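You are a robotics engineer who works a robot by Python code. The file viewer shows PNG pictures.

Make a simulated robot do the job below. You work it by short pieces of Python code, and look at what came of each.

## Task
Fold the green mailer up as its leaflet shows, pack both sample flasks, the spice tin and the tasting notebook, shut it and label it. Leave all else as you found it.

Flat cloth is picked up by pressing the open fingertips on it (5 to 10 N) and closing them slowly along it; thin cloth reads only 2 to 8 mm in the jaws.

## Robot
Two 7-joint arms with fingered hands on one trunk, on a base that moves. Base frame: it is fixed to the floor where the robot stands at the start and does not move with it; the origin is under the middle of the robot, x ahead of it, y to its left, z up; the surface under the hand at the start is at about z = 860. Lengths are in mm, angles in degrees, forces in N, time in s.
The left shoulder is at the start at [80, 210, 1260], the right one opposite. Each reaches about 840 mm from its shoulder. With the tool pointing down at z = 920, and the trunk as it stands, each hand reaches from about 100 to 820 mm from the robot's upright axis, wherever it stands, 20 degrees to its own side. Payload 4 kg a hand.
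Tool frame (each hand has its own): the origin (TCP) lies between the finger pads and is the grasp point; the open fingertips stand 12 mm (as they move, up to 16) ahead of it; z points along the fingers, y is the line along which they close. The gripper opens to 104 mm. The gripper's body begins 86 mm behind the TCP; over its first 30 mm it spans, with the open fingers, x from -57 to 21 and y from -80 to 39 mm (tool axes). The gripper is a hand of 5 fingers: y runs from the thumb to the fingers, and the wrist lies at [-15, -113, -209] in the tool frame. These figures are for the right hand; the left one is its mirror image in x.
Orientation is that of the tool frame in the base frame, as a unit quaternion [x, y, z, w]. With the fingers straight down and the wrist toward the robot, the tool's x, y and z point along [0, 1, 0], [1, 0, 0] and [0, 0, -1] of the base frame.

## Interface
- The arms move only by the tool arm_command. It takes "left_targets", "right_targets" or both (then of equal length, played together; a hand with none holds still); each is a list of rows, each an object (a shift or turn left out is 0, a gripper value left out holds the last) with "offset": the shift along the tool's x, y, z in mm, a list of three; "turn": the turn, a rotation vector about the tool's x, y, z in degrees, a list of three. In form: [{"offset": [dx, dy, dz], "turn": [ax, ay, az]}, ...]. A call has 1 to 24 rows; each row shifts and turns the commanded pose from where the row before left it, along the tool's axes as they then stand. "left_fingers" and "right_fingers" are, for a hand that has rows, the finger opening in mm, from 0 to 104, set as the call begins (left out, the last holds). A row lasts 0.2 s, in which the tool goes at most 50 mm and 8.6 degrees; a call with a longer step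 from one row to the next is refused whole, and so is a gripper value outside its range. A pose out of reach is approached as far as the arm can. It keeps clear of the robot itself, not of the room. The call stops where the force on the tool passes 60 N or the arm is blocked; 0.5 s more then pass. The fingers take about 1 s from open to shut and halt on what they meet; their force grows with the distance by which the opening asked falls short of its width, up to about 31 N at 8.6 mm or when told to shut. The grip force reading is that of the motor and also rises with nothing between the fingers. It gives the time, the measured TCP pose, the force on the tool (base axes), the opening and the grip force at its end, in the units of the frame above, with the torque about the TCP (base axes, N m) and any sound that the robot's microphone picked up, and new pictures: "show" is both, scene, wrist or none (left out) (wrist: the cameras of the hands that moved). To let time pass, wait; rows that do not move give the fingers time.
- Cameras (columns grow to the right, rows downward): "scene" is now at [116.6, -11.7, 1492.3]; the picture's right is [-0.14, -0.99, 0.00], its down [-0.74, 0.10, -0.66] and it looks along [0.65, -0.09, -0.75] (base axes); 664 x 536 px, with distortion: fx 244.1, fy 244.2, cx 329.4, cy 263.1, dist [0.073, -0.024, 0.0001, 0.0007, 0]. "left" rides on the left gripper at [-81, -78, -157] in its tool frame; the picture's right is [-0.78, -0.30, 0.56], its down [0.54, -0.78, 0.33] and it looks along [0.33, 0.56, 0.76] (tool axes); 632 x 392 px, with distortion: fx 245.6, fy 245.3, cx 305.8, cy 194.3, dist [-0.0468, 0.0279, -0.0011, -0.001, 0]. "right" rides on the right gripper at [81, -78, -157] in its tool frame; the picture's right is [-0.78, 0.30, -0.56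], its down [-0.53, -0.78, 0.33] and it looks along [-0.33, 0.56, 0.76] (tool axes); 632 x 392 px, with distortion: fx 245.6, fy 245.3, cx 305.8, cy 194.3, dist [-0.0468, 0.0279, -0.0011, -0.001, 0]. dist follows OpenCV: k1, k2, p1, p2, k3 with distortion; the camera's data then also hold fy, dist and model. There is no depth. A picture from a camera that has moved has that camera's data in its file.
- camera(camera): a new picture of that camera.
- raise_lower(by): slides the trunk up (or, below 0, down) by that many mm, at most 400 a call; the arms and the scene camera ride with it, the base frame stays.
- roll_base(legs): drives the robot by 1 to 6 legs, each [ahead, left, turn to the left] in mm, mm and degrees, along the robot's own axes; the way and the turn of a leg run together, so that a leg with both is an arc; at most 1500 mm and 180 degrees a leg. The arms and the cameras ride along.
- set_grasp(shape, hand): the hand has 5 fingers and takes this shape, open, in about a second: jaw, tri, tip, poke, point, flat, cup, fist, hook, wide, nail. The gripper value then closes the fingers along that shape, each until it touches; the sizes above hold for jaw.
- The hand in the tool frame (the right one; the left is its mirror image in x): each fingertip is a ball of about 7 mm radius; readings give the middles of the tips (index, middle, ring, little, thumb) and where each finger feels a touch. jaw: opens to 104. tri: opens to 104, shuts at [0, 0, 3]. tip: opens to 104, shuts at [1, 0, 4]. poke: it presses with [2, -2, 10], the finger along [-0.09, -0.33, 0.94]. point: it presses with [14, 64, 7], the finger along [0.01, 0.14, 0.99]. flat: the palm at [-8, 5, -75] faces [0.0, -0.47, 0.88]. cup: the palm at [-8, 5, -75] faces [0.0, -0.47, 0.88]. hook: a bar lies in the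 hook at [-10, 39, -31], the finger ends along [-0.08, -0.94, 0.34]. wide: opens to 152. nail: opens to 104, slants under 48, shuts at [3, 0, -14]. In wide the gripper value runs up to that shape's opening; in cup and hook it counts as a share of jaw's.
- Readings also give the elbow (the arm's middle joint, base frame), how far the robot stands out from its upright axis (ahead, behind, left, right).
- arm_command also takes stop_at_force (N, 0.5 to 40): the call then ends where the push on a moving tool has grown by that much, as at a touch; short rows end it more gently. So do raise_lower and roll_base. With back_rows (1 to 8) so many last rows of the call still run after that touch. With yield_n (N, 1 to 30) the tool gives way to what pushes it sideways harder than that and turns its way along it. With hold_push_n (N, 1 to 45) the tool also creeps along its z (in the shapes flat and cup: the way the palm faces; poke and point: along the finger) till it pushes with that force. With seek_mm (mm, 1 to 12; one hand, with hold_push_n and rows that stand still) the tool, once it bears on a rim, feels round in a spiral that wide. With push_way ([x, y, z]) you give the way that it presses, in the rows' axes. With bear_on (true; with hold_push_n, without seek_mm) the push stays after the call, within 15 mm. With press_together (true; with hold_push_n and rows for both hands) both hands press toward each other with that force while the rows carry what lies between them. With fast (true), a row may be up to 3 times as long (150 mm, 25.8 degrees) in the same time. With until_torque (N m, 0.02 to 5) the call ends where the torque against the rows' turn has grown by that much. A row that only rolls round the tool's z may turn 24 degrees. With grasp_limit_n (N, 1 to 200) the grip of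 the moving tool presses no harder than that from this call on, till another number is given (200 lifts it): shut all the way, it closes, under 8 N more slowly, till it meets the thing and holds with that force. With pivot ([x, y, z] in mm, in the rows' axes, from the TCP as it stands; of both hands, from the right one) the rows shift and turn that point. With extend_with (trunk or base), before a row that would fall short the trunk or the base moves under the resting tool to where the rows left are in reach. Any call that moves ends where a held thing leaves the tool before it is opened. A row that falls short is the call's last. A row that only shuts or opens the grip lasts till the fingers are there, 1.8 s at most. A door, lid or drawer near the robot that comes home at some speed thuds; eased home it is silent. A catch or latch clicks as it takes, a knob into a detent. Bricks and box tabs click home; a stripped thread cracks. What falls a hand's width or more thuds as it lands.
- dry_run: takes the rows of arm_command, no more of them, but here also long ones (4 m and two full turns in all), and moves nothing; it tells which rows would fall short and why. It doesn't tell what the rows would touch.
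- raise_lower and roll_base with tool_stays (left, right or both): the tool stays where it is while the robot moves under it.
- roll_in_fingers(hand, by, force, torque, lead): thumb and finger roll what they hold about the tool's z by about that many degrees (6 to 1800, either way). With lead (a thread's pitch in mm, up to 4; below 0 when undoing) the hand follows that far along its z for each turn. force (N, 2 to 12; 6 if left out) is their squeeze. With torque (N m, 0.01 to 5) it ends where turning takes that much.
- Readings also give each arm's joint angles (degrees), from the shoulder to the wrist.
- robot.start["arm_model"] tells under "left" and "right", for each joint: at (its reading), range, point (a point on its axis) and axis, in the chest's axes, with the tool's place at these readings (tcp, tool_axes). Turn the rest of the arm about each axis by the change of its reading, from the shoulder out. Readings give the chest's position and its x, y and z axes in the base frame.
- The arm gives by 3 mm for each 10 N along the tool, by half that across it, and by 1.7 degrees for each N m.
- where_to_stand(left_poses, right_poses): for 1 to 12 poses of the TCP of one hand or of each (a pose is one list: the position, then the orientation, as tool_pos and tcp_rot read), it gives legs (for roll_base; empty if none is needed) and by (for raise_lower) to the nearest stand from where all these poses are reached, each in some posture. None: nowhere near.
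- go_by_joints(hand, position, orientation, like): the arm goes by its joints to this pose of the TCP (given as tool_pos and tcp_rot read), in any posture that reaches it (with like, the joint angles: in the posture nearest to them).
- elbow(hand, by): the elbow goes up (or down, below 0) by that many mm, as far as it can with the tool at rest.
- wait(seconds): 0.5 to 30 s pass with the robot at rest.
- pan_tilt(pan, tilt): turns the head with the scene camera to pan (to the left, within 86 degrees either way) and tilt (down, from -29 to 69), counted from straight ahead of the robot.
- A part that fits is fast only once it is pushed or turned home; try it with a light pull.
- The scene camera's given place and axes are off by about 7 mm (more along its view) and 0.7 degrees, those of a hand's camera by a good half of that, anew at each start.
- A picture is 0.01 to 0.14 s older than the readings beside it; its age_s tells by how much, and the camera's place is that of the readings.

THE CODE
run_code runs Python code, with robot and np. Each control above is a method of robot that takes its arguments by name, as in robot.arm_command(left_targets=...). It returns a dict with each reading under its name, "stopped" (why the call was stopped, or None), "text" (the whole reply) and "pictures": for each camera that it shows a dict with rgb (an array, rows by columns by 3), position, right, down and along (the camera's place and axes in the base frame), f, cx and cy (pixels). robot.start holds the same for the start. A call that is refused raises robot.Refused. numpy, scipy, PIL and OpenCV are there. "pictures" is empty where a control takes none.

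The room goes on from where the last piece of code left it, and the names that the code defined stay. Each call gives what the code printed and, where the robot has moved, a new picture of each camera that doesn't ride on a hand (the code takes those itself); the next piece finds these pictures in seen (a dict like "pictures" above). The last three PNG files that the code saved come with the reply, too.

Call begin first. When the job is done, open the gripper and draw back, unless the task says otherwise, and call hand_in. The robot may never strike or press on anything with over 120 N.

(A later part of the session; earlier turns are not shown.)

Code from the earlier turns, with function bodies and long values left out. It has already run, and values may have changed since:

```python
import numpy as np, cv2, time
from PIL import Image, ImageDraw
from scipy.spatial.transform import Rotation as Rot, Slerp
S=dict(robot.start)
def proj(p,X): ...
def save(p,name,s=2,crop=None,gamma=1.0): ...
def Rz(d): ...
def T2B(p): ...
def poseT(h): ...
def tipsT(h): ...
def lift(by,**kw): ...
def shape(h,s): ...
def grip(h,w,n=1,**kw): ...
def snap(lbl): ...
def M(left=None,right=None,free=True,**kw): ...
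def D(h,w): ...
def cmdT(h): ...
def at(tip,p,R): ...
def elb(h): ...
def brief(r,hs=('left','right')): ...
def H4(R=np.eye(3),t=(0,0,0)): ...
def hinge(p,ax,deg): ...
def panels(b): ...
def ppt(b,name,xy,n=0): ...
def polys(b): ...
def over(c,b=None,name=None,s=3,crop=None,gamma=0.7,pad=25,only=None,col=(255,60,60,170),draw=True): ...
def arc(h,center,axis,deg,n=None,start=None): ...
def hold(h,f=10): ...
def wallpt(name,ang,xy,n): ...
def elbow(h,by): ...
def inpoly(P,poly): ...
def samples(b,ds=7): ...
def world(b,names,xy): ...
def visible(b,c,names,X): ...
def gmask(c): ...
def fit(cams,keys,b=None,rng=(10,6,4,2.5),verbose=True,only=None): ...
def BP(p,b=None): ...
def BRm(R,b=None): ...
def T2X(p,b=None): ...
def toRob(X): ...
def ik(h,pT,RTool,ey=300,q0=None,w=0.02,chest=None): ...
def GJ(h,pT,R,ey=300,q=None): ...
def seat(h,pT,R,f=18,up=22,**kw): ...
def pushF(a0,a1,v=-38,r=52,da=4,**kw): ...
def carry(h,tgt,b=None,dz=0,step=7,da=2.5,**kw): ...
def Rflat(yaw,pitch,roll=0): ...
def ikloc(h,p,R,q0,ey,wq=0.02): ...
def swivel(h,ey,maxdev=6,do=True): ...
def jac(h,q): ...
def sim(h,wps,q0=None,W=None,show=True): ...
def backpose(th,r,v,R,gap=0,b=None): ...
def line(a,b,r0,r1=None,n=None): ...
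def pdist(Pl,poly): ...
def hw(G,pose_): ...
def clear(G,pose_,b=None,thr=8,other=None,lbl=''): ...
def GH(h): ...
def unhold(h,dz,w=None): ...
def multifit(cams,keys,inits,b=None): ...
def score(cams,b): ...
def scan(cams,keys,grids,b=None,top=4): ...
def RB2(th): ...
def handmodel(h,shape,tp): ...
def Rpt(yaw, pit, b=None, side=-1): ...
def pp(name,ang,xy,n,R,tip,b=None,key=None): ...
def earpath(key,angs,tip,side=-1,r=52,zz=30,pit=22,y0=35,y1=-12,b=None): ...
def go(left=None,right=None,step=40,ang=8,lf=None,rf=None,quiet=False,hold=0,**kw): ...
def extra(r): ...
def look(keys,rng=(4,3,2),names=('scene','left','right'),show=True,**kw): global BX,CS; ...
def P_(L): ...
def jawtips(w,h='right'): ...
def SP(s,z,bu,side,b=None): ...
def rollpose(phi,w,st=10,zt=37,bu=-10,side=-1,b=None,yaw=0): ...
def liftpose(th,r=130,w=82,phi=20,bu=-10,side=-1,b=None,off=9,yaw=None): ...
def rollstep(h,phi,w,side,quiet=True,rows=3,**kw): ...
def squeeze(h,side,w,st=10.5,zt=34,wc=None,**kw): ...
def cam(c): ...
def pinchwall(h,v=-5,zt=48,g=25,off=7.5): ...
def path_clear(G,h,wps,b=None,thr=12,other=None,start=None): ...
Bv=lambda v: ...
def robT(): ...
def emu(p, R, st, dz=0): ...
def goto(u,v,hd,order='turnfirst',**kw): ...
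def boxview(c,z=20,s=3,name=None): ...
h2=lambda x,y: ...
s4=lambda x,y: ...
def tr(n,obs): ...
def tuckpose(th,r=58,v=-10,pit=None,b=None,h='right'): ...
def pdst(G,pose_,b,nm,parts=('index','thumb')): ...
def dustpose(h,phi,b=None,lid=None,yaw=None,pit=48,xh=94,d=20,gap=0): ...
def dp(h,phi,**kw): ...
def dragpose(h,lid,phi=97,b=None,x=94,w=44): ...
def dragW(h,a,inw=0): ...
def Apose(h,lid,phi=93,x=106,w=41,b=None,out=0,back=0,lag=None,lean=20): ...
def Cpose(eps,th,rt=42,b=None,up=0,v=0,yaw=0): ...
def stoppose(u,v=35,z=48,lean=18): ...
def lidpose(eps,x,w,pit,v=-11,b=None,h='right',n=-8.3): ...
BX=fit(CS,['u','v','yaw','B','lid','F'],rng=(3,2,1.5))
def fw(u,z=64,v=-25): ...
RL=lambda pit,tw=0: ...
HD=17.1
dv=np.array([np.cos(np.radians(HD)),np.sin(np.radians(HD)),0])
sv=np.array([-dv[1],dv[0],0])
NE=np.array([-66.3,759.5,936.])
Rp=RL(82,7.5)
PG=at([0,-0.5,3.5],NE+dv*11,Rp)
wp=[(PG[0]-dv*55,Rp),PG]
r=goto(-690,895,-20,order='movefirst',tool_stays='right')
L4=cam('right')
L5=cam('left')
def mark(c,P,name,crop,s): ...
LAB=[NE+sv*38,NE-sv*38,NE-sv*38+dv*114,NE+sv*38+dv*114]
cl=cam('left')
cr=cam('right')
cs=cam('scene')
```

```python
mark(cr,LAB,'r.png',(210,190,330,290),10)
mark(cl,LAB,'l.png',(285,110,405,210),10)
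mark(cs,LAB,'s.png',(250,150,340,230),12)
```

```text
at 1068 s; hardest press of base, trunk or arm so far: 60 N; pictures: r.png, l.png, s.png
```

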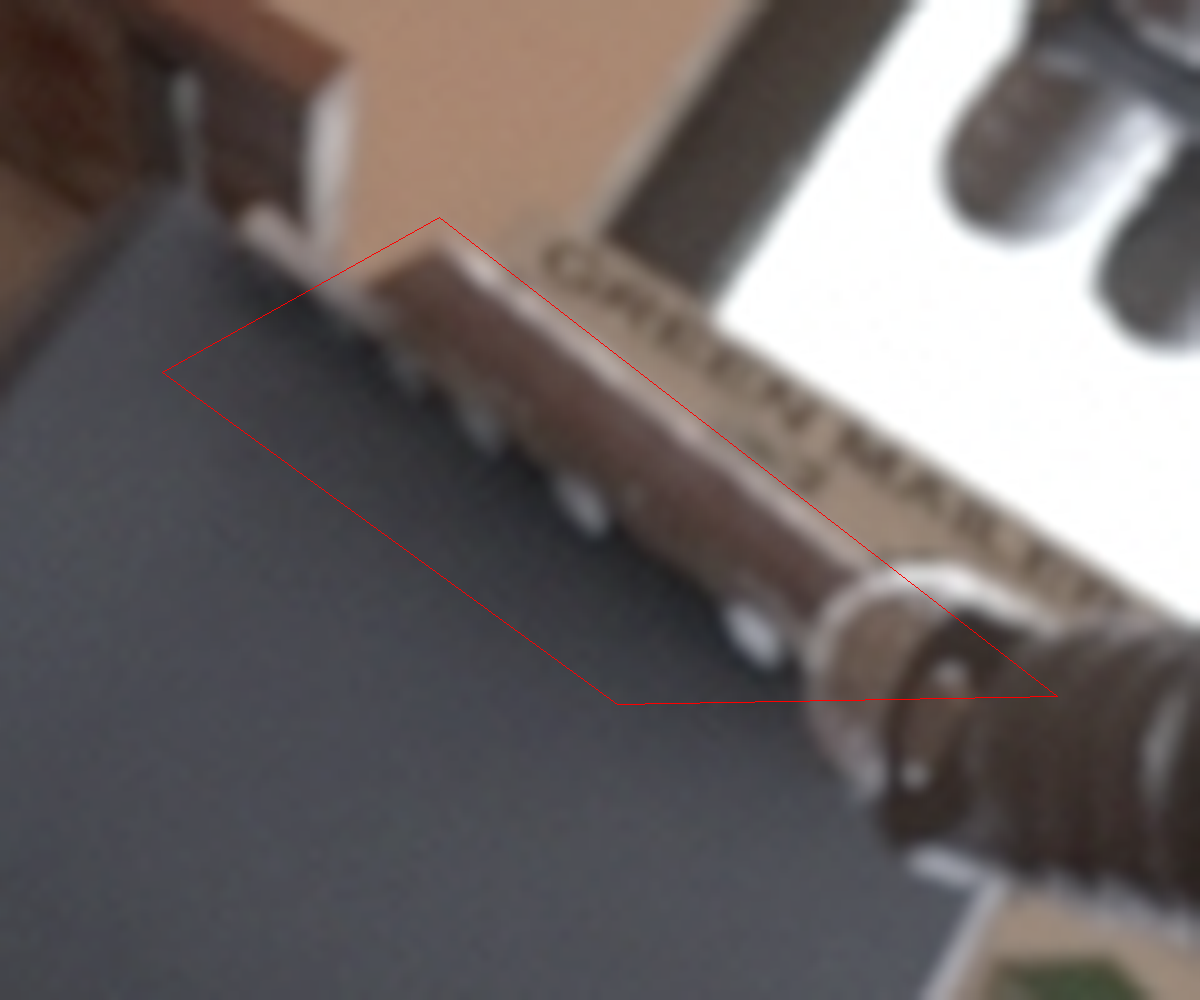

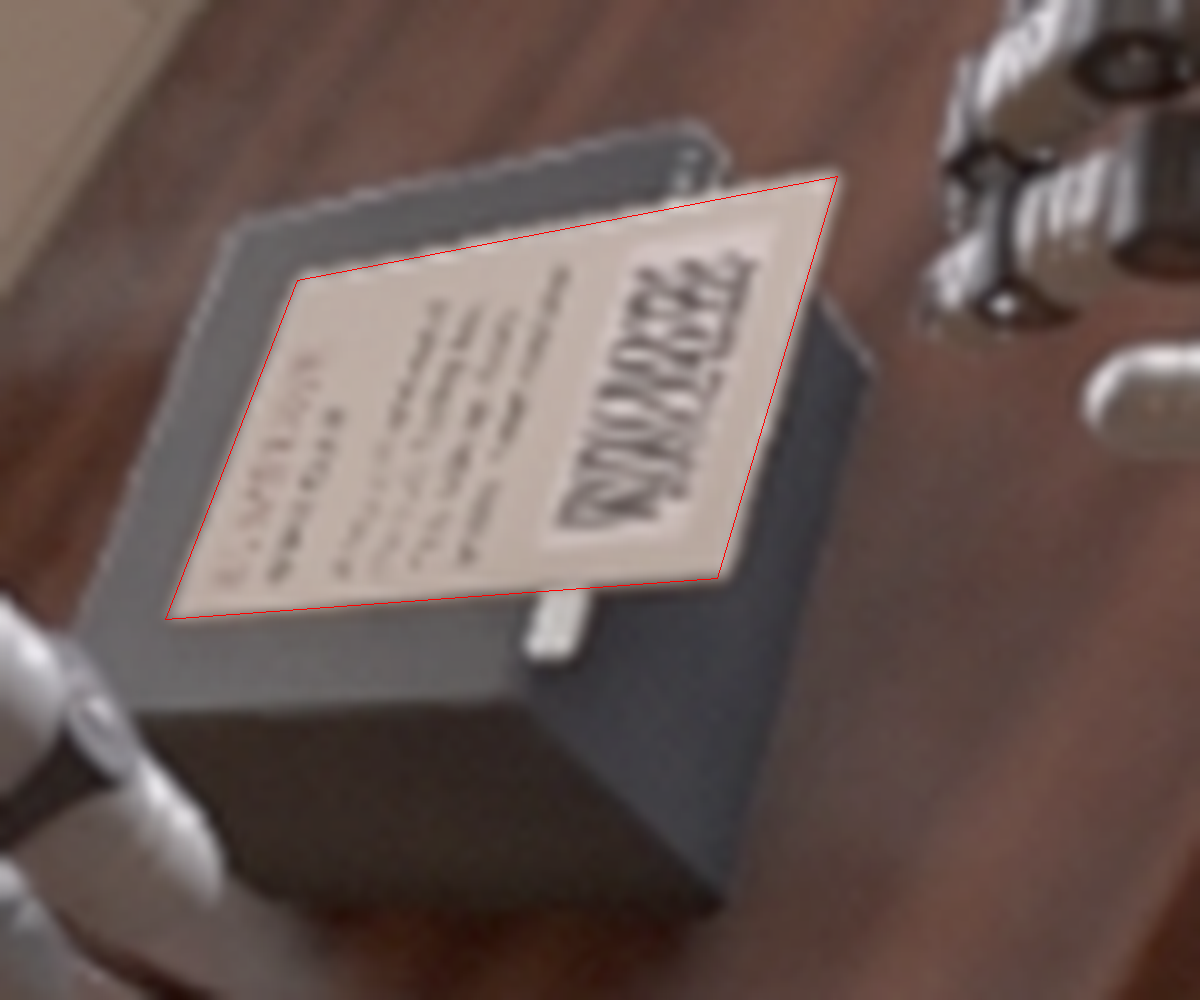

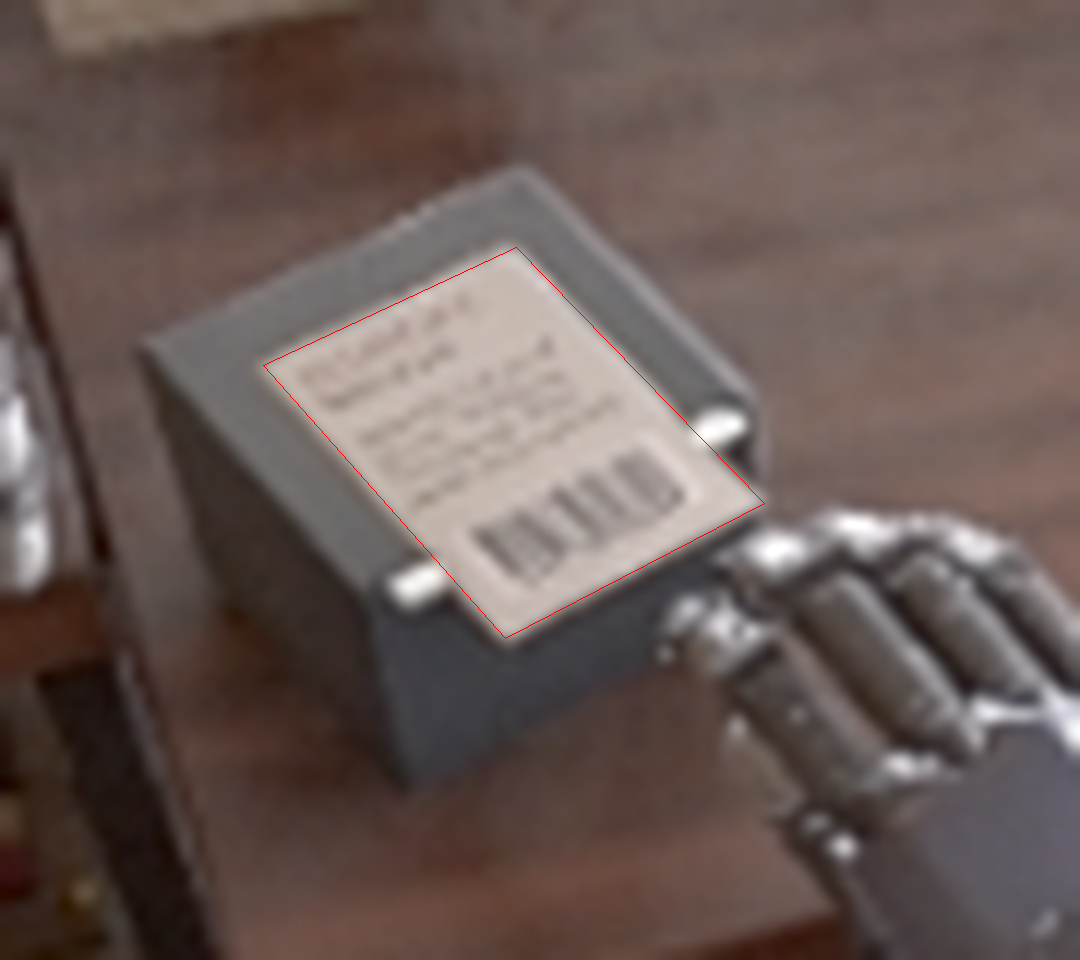

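```python
NE[2]=935.0
PG=at([0,-0.5,3.5],NE+dv*11,Rp)
r=M(right=[(PG[0]-dv*25,Rp),PG],free=False,step=8,stop_at_force=2.5,hold=2)
print(poseT('right')[0],PG[0]); print(tipsT('right'))
cl=cam('left');cr=cam('right')
save(cl,'l.png',6,crop=(285,100,465,210),gamma=0.7);save(cr,'r.png',6,crop=(180,120,400,310),gamma=0.7)
```

```text
t=1071.3 
 R T=[-58.5 761.7 936. ] F=[-0.26  0.14 -0.01] M=[-0.02 -0.02 -0.02] w=27.0 g=0.0 el=[ 209. -135.  987.]
[-58.52 761.73 936.  ] [-59.05 761.8  935.98]
[[-54.55 772.1  955.58]
 [-48.81 755.44 956.62]
 [-48.09 740.75 961.56]
 [-55.15 721.28 966.71]
 [-57.56 759.11 913.75]]
at 1071 s; hardest press of base, trunk or arm so far: 60 N; pictures: scene, l.png, r.png
```

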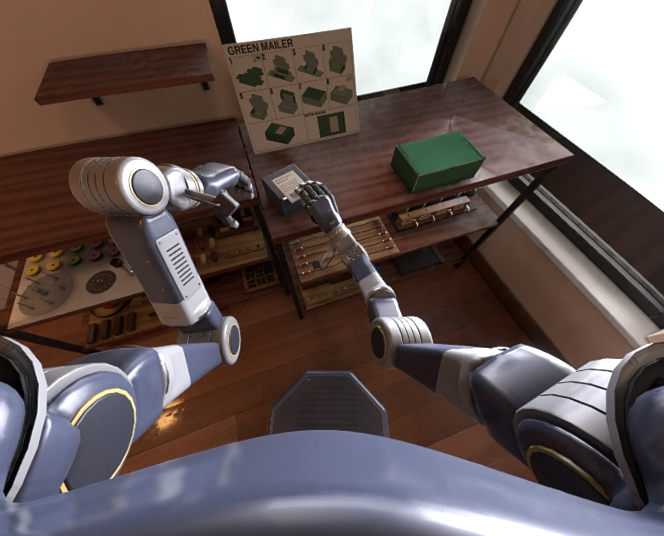

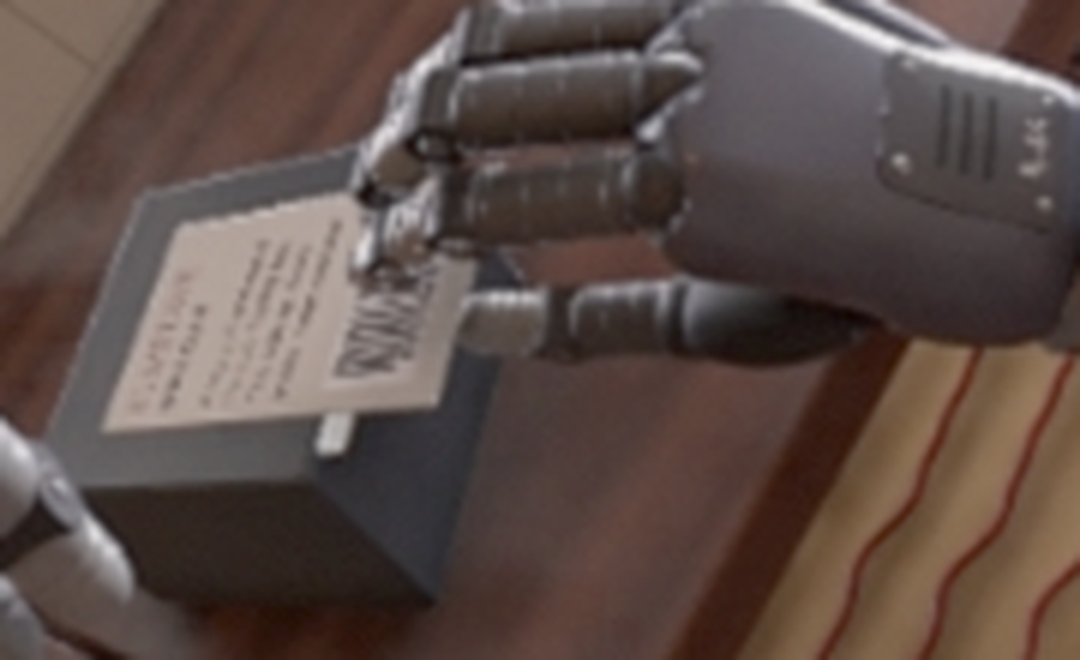

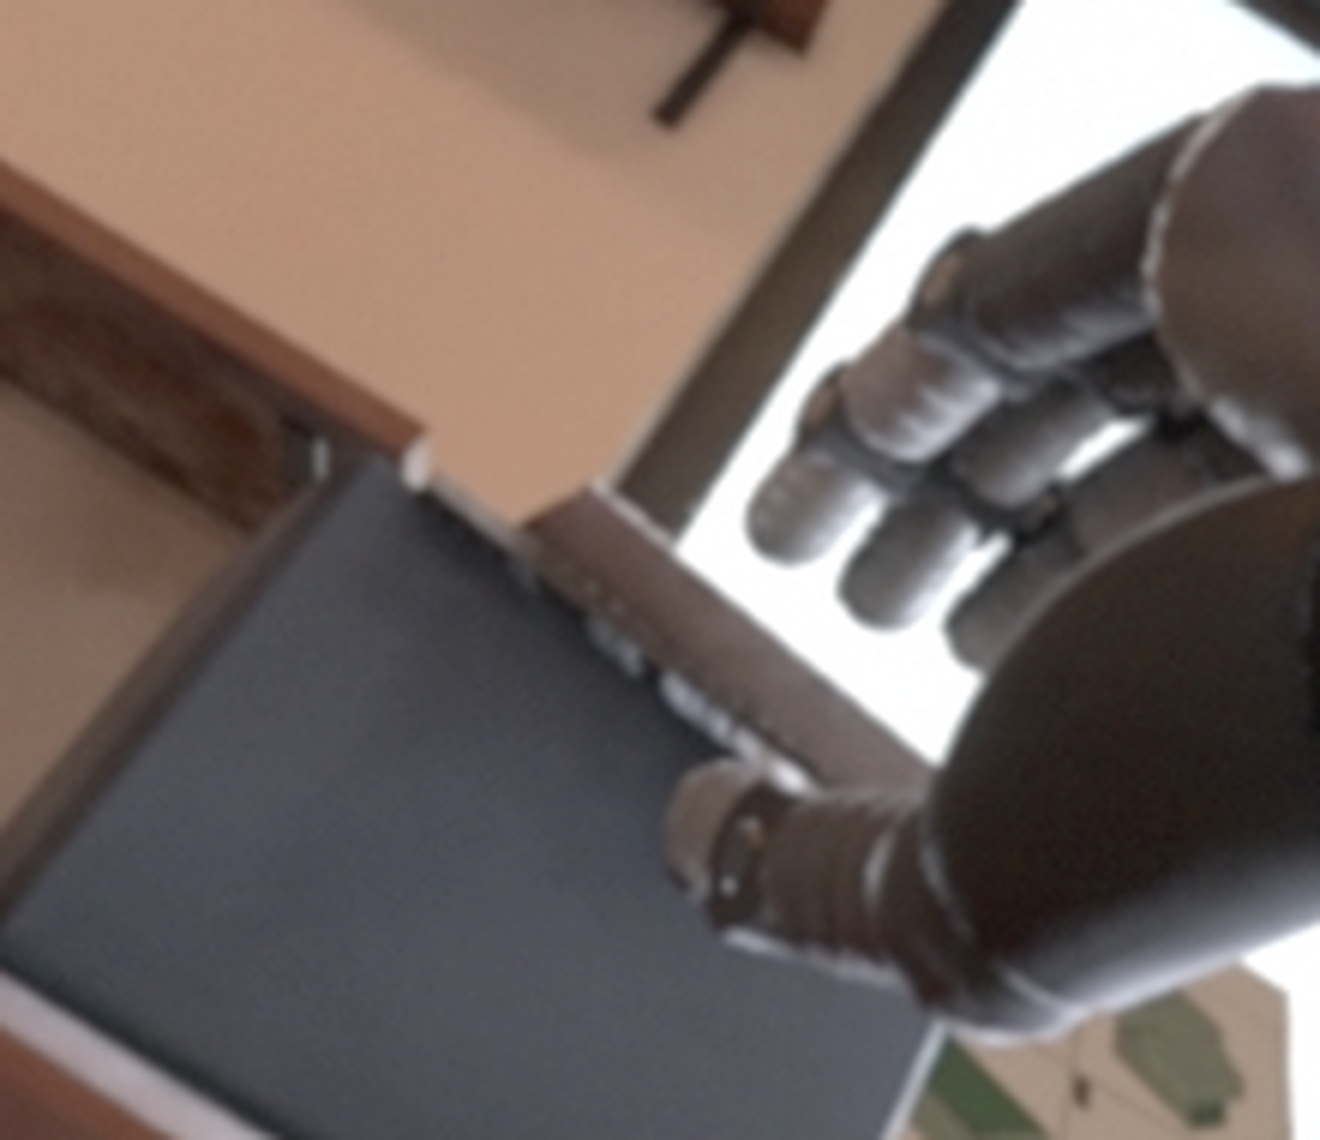

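```python
for w in (16,8):
    r=grip('right',w,2,grasp_limit_n=15); brief(r,['right'])
print(tipsT('right').round(1))
r=grip('right',0,4,grasp_limit_n=15); brief(r,['right']); print(tipsT('right').round(1))
print([l for l in r['text'].split('\n') if 'touch' in l])
cl=cam('left');cr=cam('right')
save(cl,'l.png',6,crop=(285,100,465,210),gamma=0.7);save(cr,'r.png',6,crop=(180,120,400,310),gamma=0.7)
```

```text
t=1072.6 
 R T=[-58.7 761.9 936.1] F=[ 0.04 -0.03 -0.1 ] M=[0.02 0.01 0.01] w=15.0 g=0.1 el=[ 209. -135.  987.]
  >> right_touch: [[5.9, 3.7, 4.3], -, -, -, [0.8, 0.9, -0.2]]
t=1074.4 
 R T=[-58.7 761.9 935.9] F=[ 0.   -0.07  0.23] M=[ 0.04 -0.04 -0.03] w=6.8 g=3.4 el=[ 209. -135.  987.]
[[-57.3 770.  942.2]
 [-51.7 754.3 946.7]
 [-49.2 737.6 945.8]
 [-56.  719.4 950.4]
 [-58.9 762.3 930.6]]
  >> right_touch: [[7.2, 2.6, 4.5], [-10.1, 1.4, 3.0], [-26.3, -0.6, 0.2], -, [1.3, 1.0, 1.7]]
t=1075.8 
 R T=[-58.7 761.9 936.1] F=[-0.08 -0.13  0.02] M=[ 0.03 -0.07 -0.03] w=2.9 g=14.7 el=[ 209. -135.  987.]
[[-57.4 770.5 941.4]
 [-52.5 753.6 944.8]
 [-50.  736.1 945.1]
 [-55.9 720.1 948.6]
 [-58.7 762.2 932.1]]
['right_touch: [[7.2, 2.6, 4.5], [-10.1, 1.4, 3.0], [-26.3, -0.6, 0.2], -, [1.3, 1.0, 1.7]]']
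at 1076 s; hardest press of base, trunk or arm so far: 60 N; pictures: scene, l.png, r.png
```

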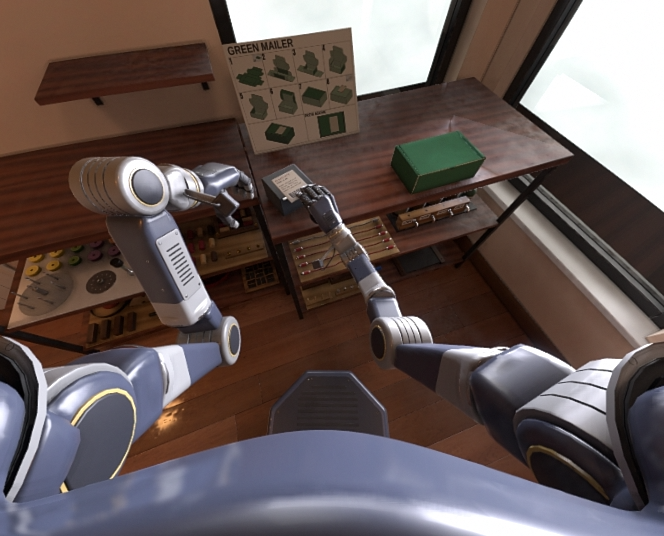

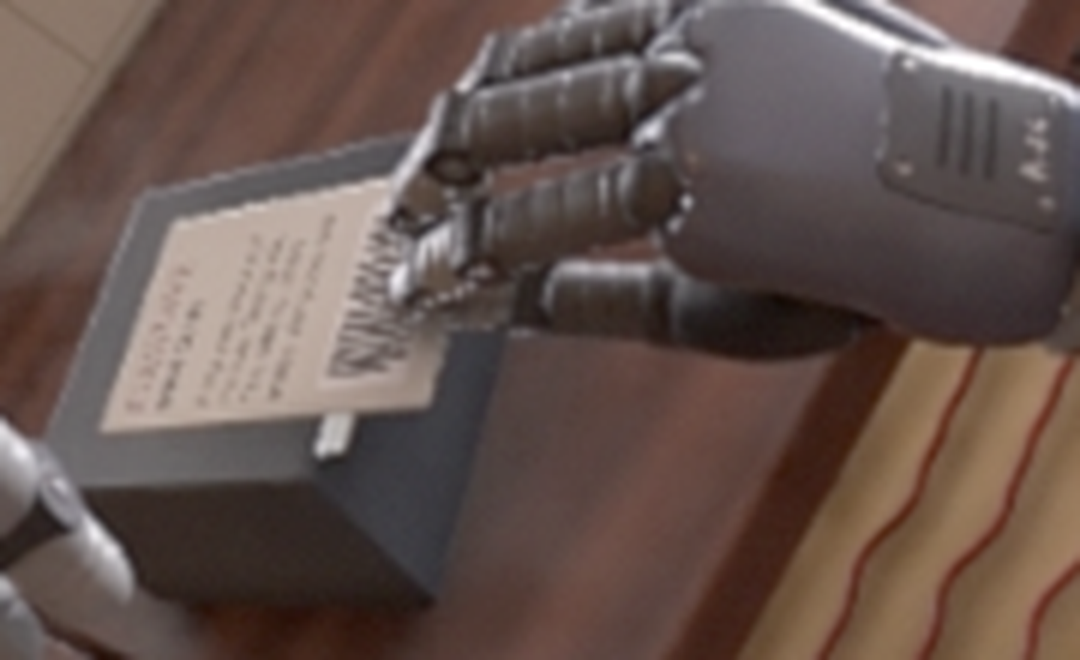

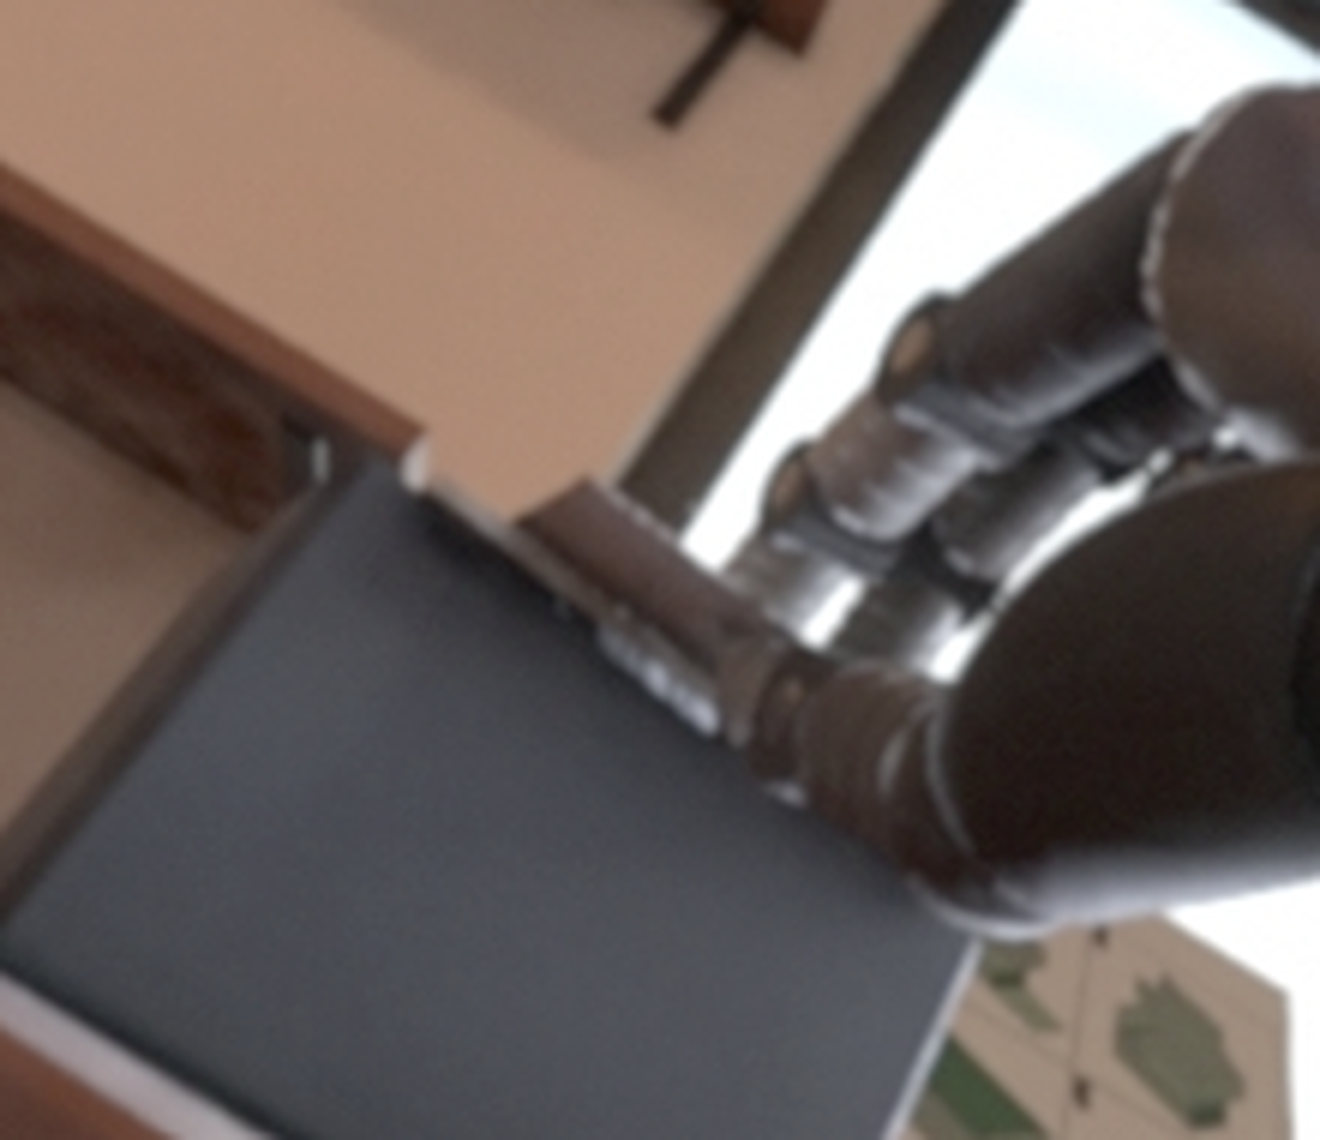

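```python
p0,R0=cmdT('right')
r=M(right=[(p0+[0,0,5]-dv*4,R0)],free=False,step=2,stop_at_force=5,hold=2)
r=M(right=[(p0+[0,0,15]-dv*15,R0)],free=False,step=3,stop_at_force=5,hold=2)
cl=cam('left');cr=cam('right')
save(cl,'l.png',6,crop=(285,100,465,210),gamma=0.7);save(cr,'r.png',6,crop=(180,120,400,310),gamma=0.7)
```

```text
>> right_touch: [[6.0, 3.1, 3.6], [-9.9, 1.7, 2.6], [-27.4, -1.5, 0.1], -, [0.0, 1.0, 1.0]]
t=1077.2 
 R T=[-62.6 761.7 940.2] F=[0.25 0.23 0.48] M=[0. 0. 0.] w=2.8 g=15.3 el=[ 199. -139.  979.]
  >> right_touch: [[6.1, 2.8, 3.3], [-10.2, 0.2, 2.4], [-27.1, -1.0, -0.7], -, [0.0, 2.1, 2.1]]
t=1078.8 
 R T=[-73.4 757.9 951.3] F=[-0.59 -0.03 -0.15] M=[-0.01  0.03 -0.04] w=1.5 g=14.7 el=[ 183. -142.  972.]
at 1079 s; hardest press of base, trunk or arm so far: 60 N; pictures: scene, l.png, r.png
```

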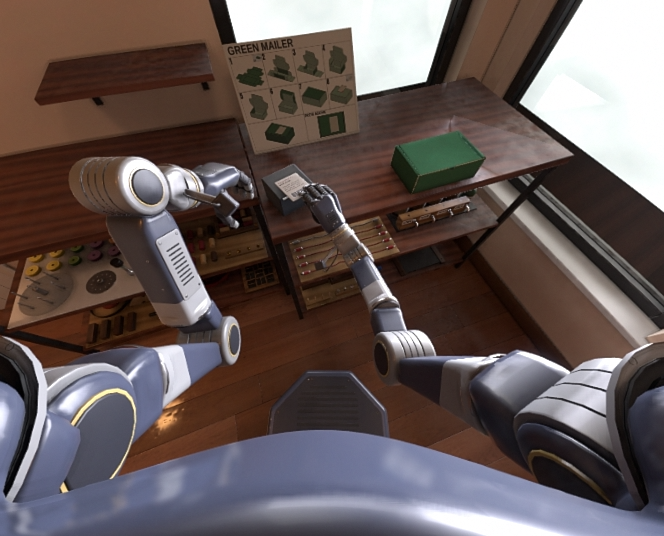

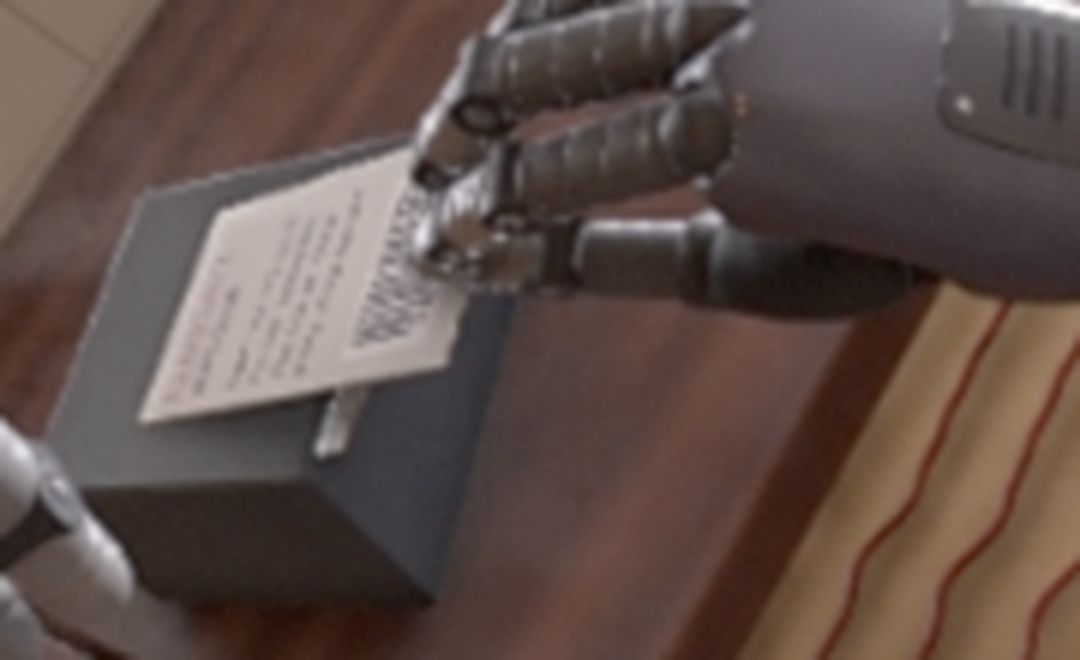

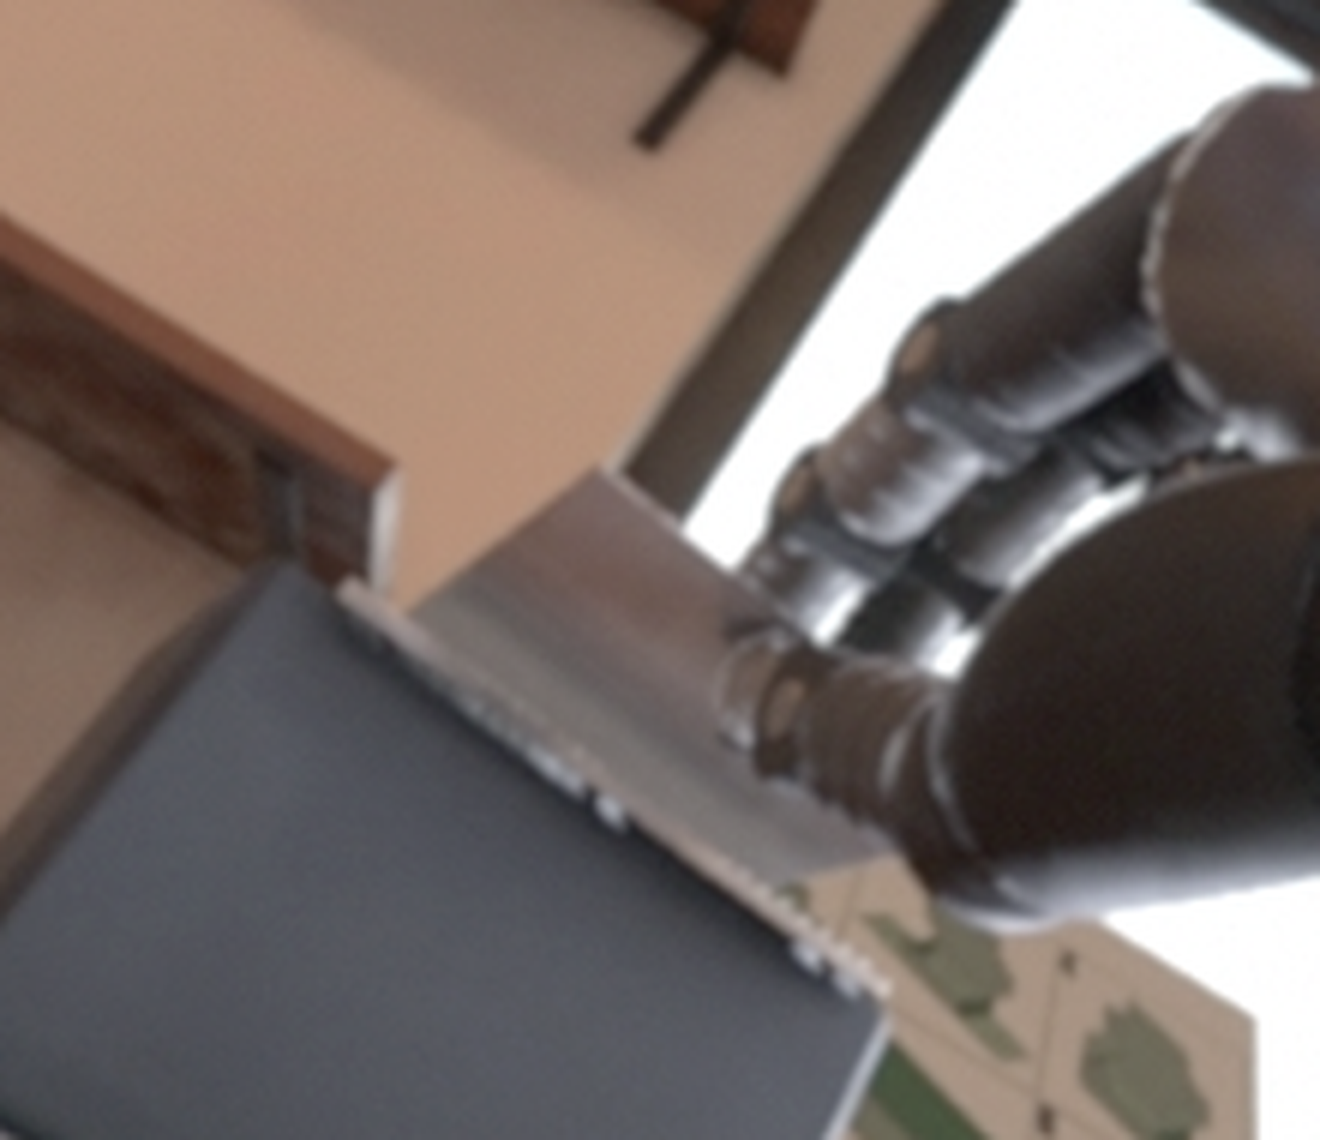

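```python
r=M(right=[(p0+[0,0,45]-dv*25,R0)],free=False,step=5,stop_at_force=5,hold=2)
cl=cam('left');cr=cam('right');cs=cam('scene')
save(cl,'l.png',6,crop=(285,80,465,210),gamma=0.7);save(cr,'r.png',6,crop=(180,120,400,310),gamma=0.7);save(cs,'s.png',10,crop=(250,145,360,235),gamma=0.7)
```

```text
>> right_touch: [[5.4, 3.1, 2.8], [-10.3, 1.3, 1.6], [-26.6, -1.0, -0.7], -, [-0.9, 1.4, 2.5]]
t=1080.8 
 R T=[-83.4 754.6 980.1] F=[-0.   -0.1   0.02] M=[-0.01 -0.02 -0.04] w=1.3 g=14.9 el=[ 164. -146.  963.]
at 1081 s; hardest press of base, trunk or arm so far: 60 N; pictures: scene, l.png, r.png, s.png
```

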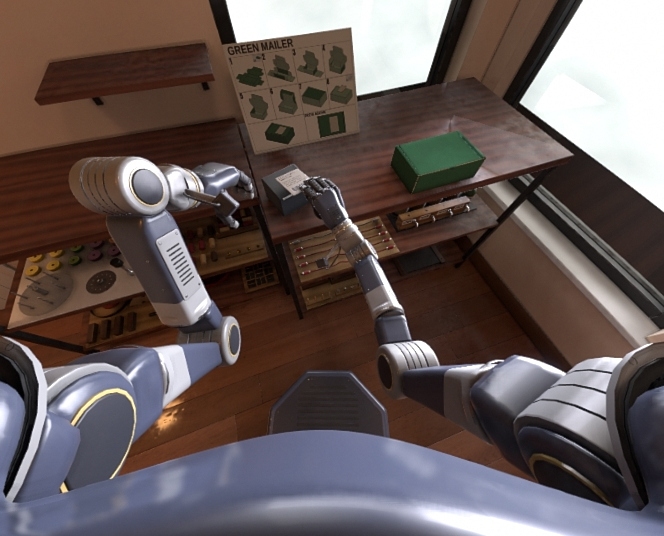

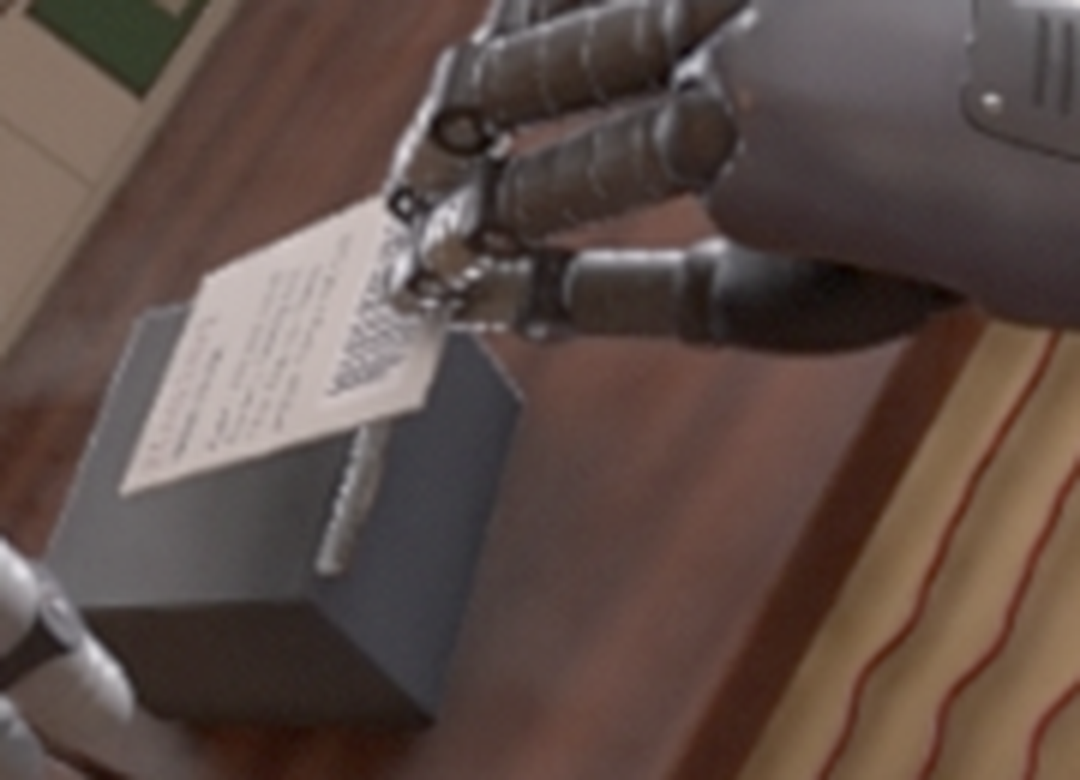

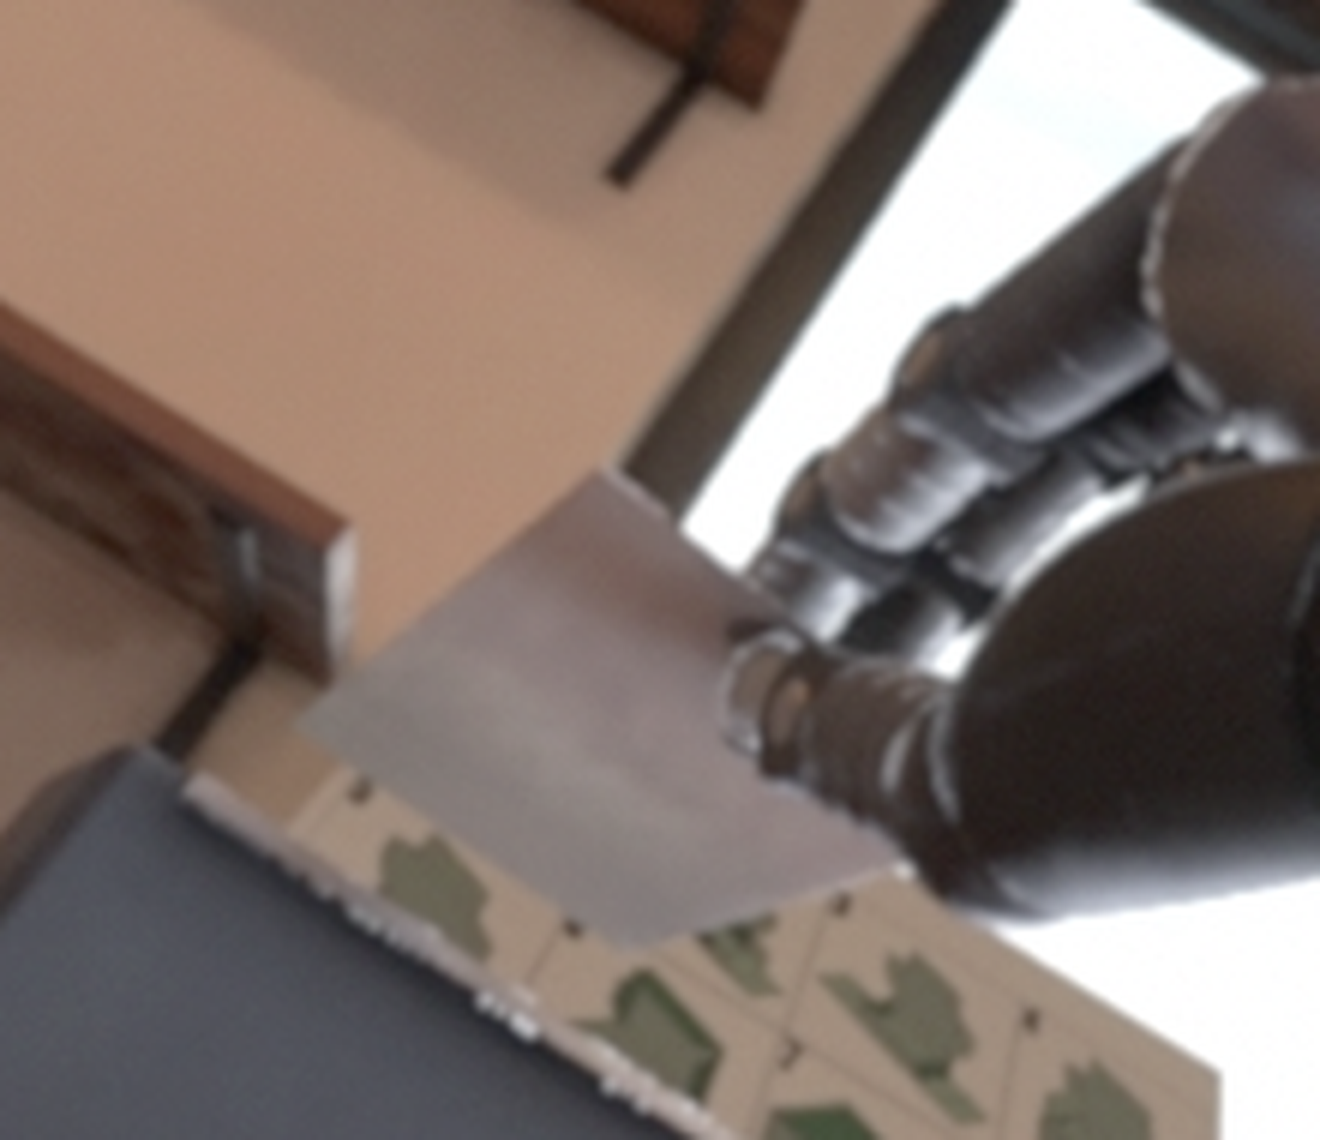

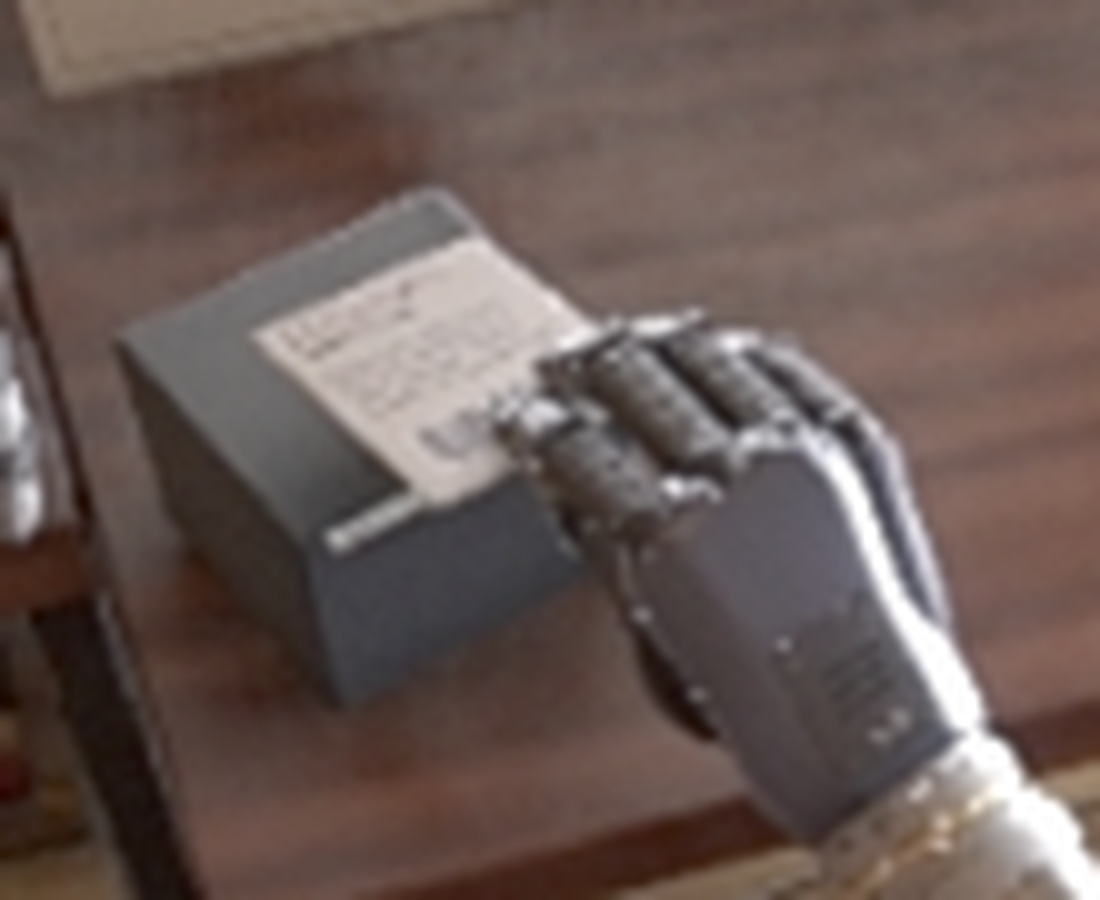

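```python
from scipy.optimize import least_squares
cp=lambda crop,s:(lambda x,y:(crop[0]+x/s-0.5,crop[1]+y/s-0.5))
fr_=cp((180,120),6);fl_=cp((285,80),6);fs_=cp((250,145),10)
LC={'NL':np.array([-57,38,0.]),'NR':np.array([-57,-38,0.]),'FR':np.array([57,-38,0.]),'FL':np.array([57,38,0.])}
obs=[(cr,'NL',fr_(600,465)),(cr,'FL',fr_(298,722)),(cr,'FR',fr_(628,950)),
     (cl,'NL',fl_(422,408)),(cl,'FL',fl_(122,494)),(cl,'FR',fl_(206,275)),
     (cs,'FL',fs_(252,333)),(cs,'FR',fs_(478,236)),(cs,'NL',fs_(438,508))]
def fitlab(obs,c0,R0,wts={}):
    def res(x):
        R=Rot.from_rotvec(x[3:]).as_matrix()@R0; c=c0+x[:3]
        return np.concatenate([(proj(cc,T2B(c+R@LC[k]))[0]-np.array(uv))*wts.get(cc['name'],1) for cc,k,uv in obs])
    s=least_squares(res,np.zeros(6)); R=Rot.from_rotvec(s.x[3:]).as_matrix()@R0
    return c0+s.x[:3],R,s.fun.reshape(-1,2)
ph,Rh=poseT('right')
c,R,e=fitlab(obs,ph+dv*50,Rz(HD))
print(c,Rot.from_matrix(R).as_euler('ZYX',degrees=True));print(e.round(1).tolist())
LH=(Rh.T@(c-ph),Rh.T@R); print('in hand',LH)
for k in LC: print(k,Rh.T@(c+R@LC[k]-ph))
c2,R2,e2=fitlab(obs[:3],c,R); print('right only',c2,Rot.from_matrix(R2).as_euler('ZYX',degrees=True))
print('tips in label frame',((tipsT('right')-c)@R).round(1))
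print(robT(), BX)
```

```text
[-34.27 766.7  970.11] [15.22 11.69 -0.53]
[[-0.3, -0.1], [-0.7, -0.2], [0.3, 0.1], [0.1, -0.4], [-0.6, -0.4], [0.1, 0.1], [0.7, 0.1], [0.3, -0.2], [0.7, -0.1]]
in hand (array([-2.77, -3.26, 51.42]), array([[-0.03,  0.99, -0.13],
       [-0.07,  0.13,  0.99],
       [ 1.  ,  0.04,  0.06]]))
NL [36.51  5.5  -4.02]
NR [-38.83  -4.15  -6.82]
FR [-42.05 -12.02 106.86]
FL [ 33.29  -2.38 109.67]
right only [-30.06 766.78 971.49] [15.12 12.24 -0.2 ]
tips in label frame [[-48.4   7.2   5.7]
 [-48.9  -8.9   7.1]
 [-51.8 -26.1   7.1]
 [-62.2 -39.5   8.9]
 [-48.9   0.8  -4.4]]
[-684.27  899.68  -19.7 ] {'u': -24.4, 'v': 278.8, 'yaw': -0.2, 'z': 0, 'pitch': 0, 'roll': 0, 'F': 86.1, 'B': 91.0, 'eFL': 90, 'eFR': 90, 'eBL': 90, 'eBR': 90, 'sL': 90, 'sR': 90, 'pL': 90, 'pR': 90, 'iL': 90, 'iR': 90, 'lid': 92.6, 'dL': 91, 'dR': 91, 'tuck': 86}
at 1081 s; hardest press of base, trunk or arm so far: 60 N; pictures: none, as the robot has not moved
```

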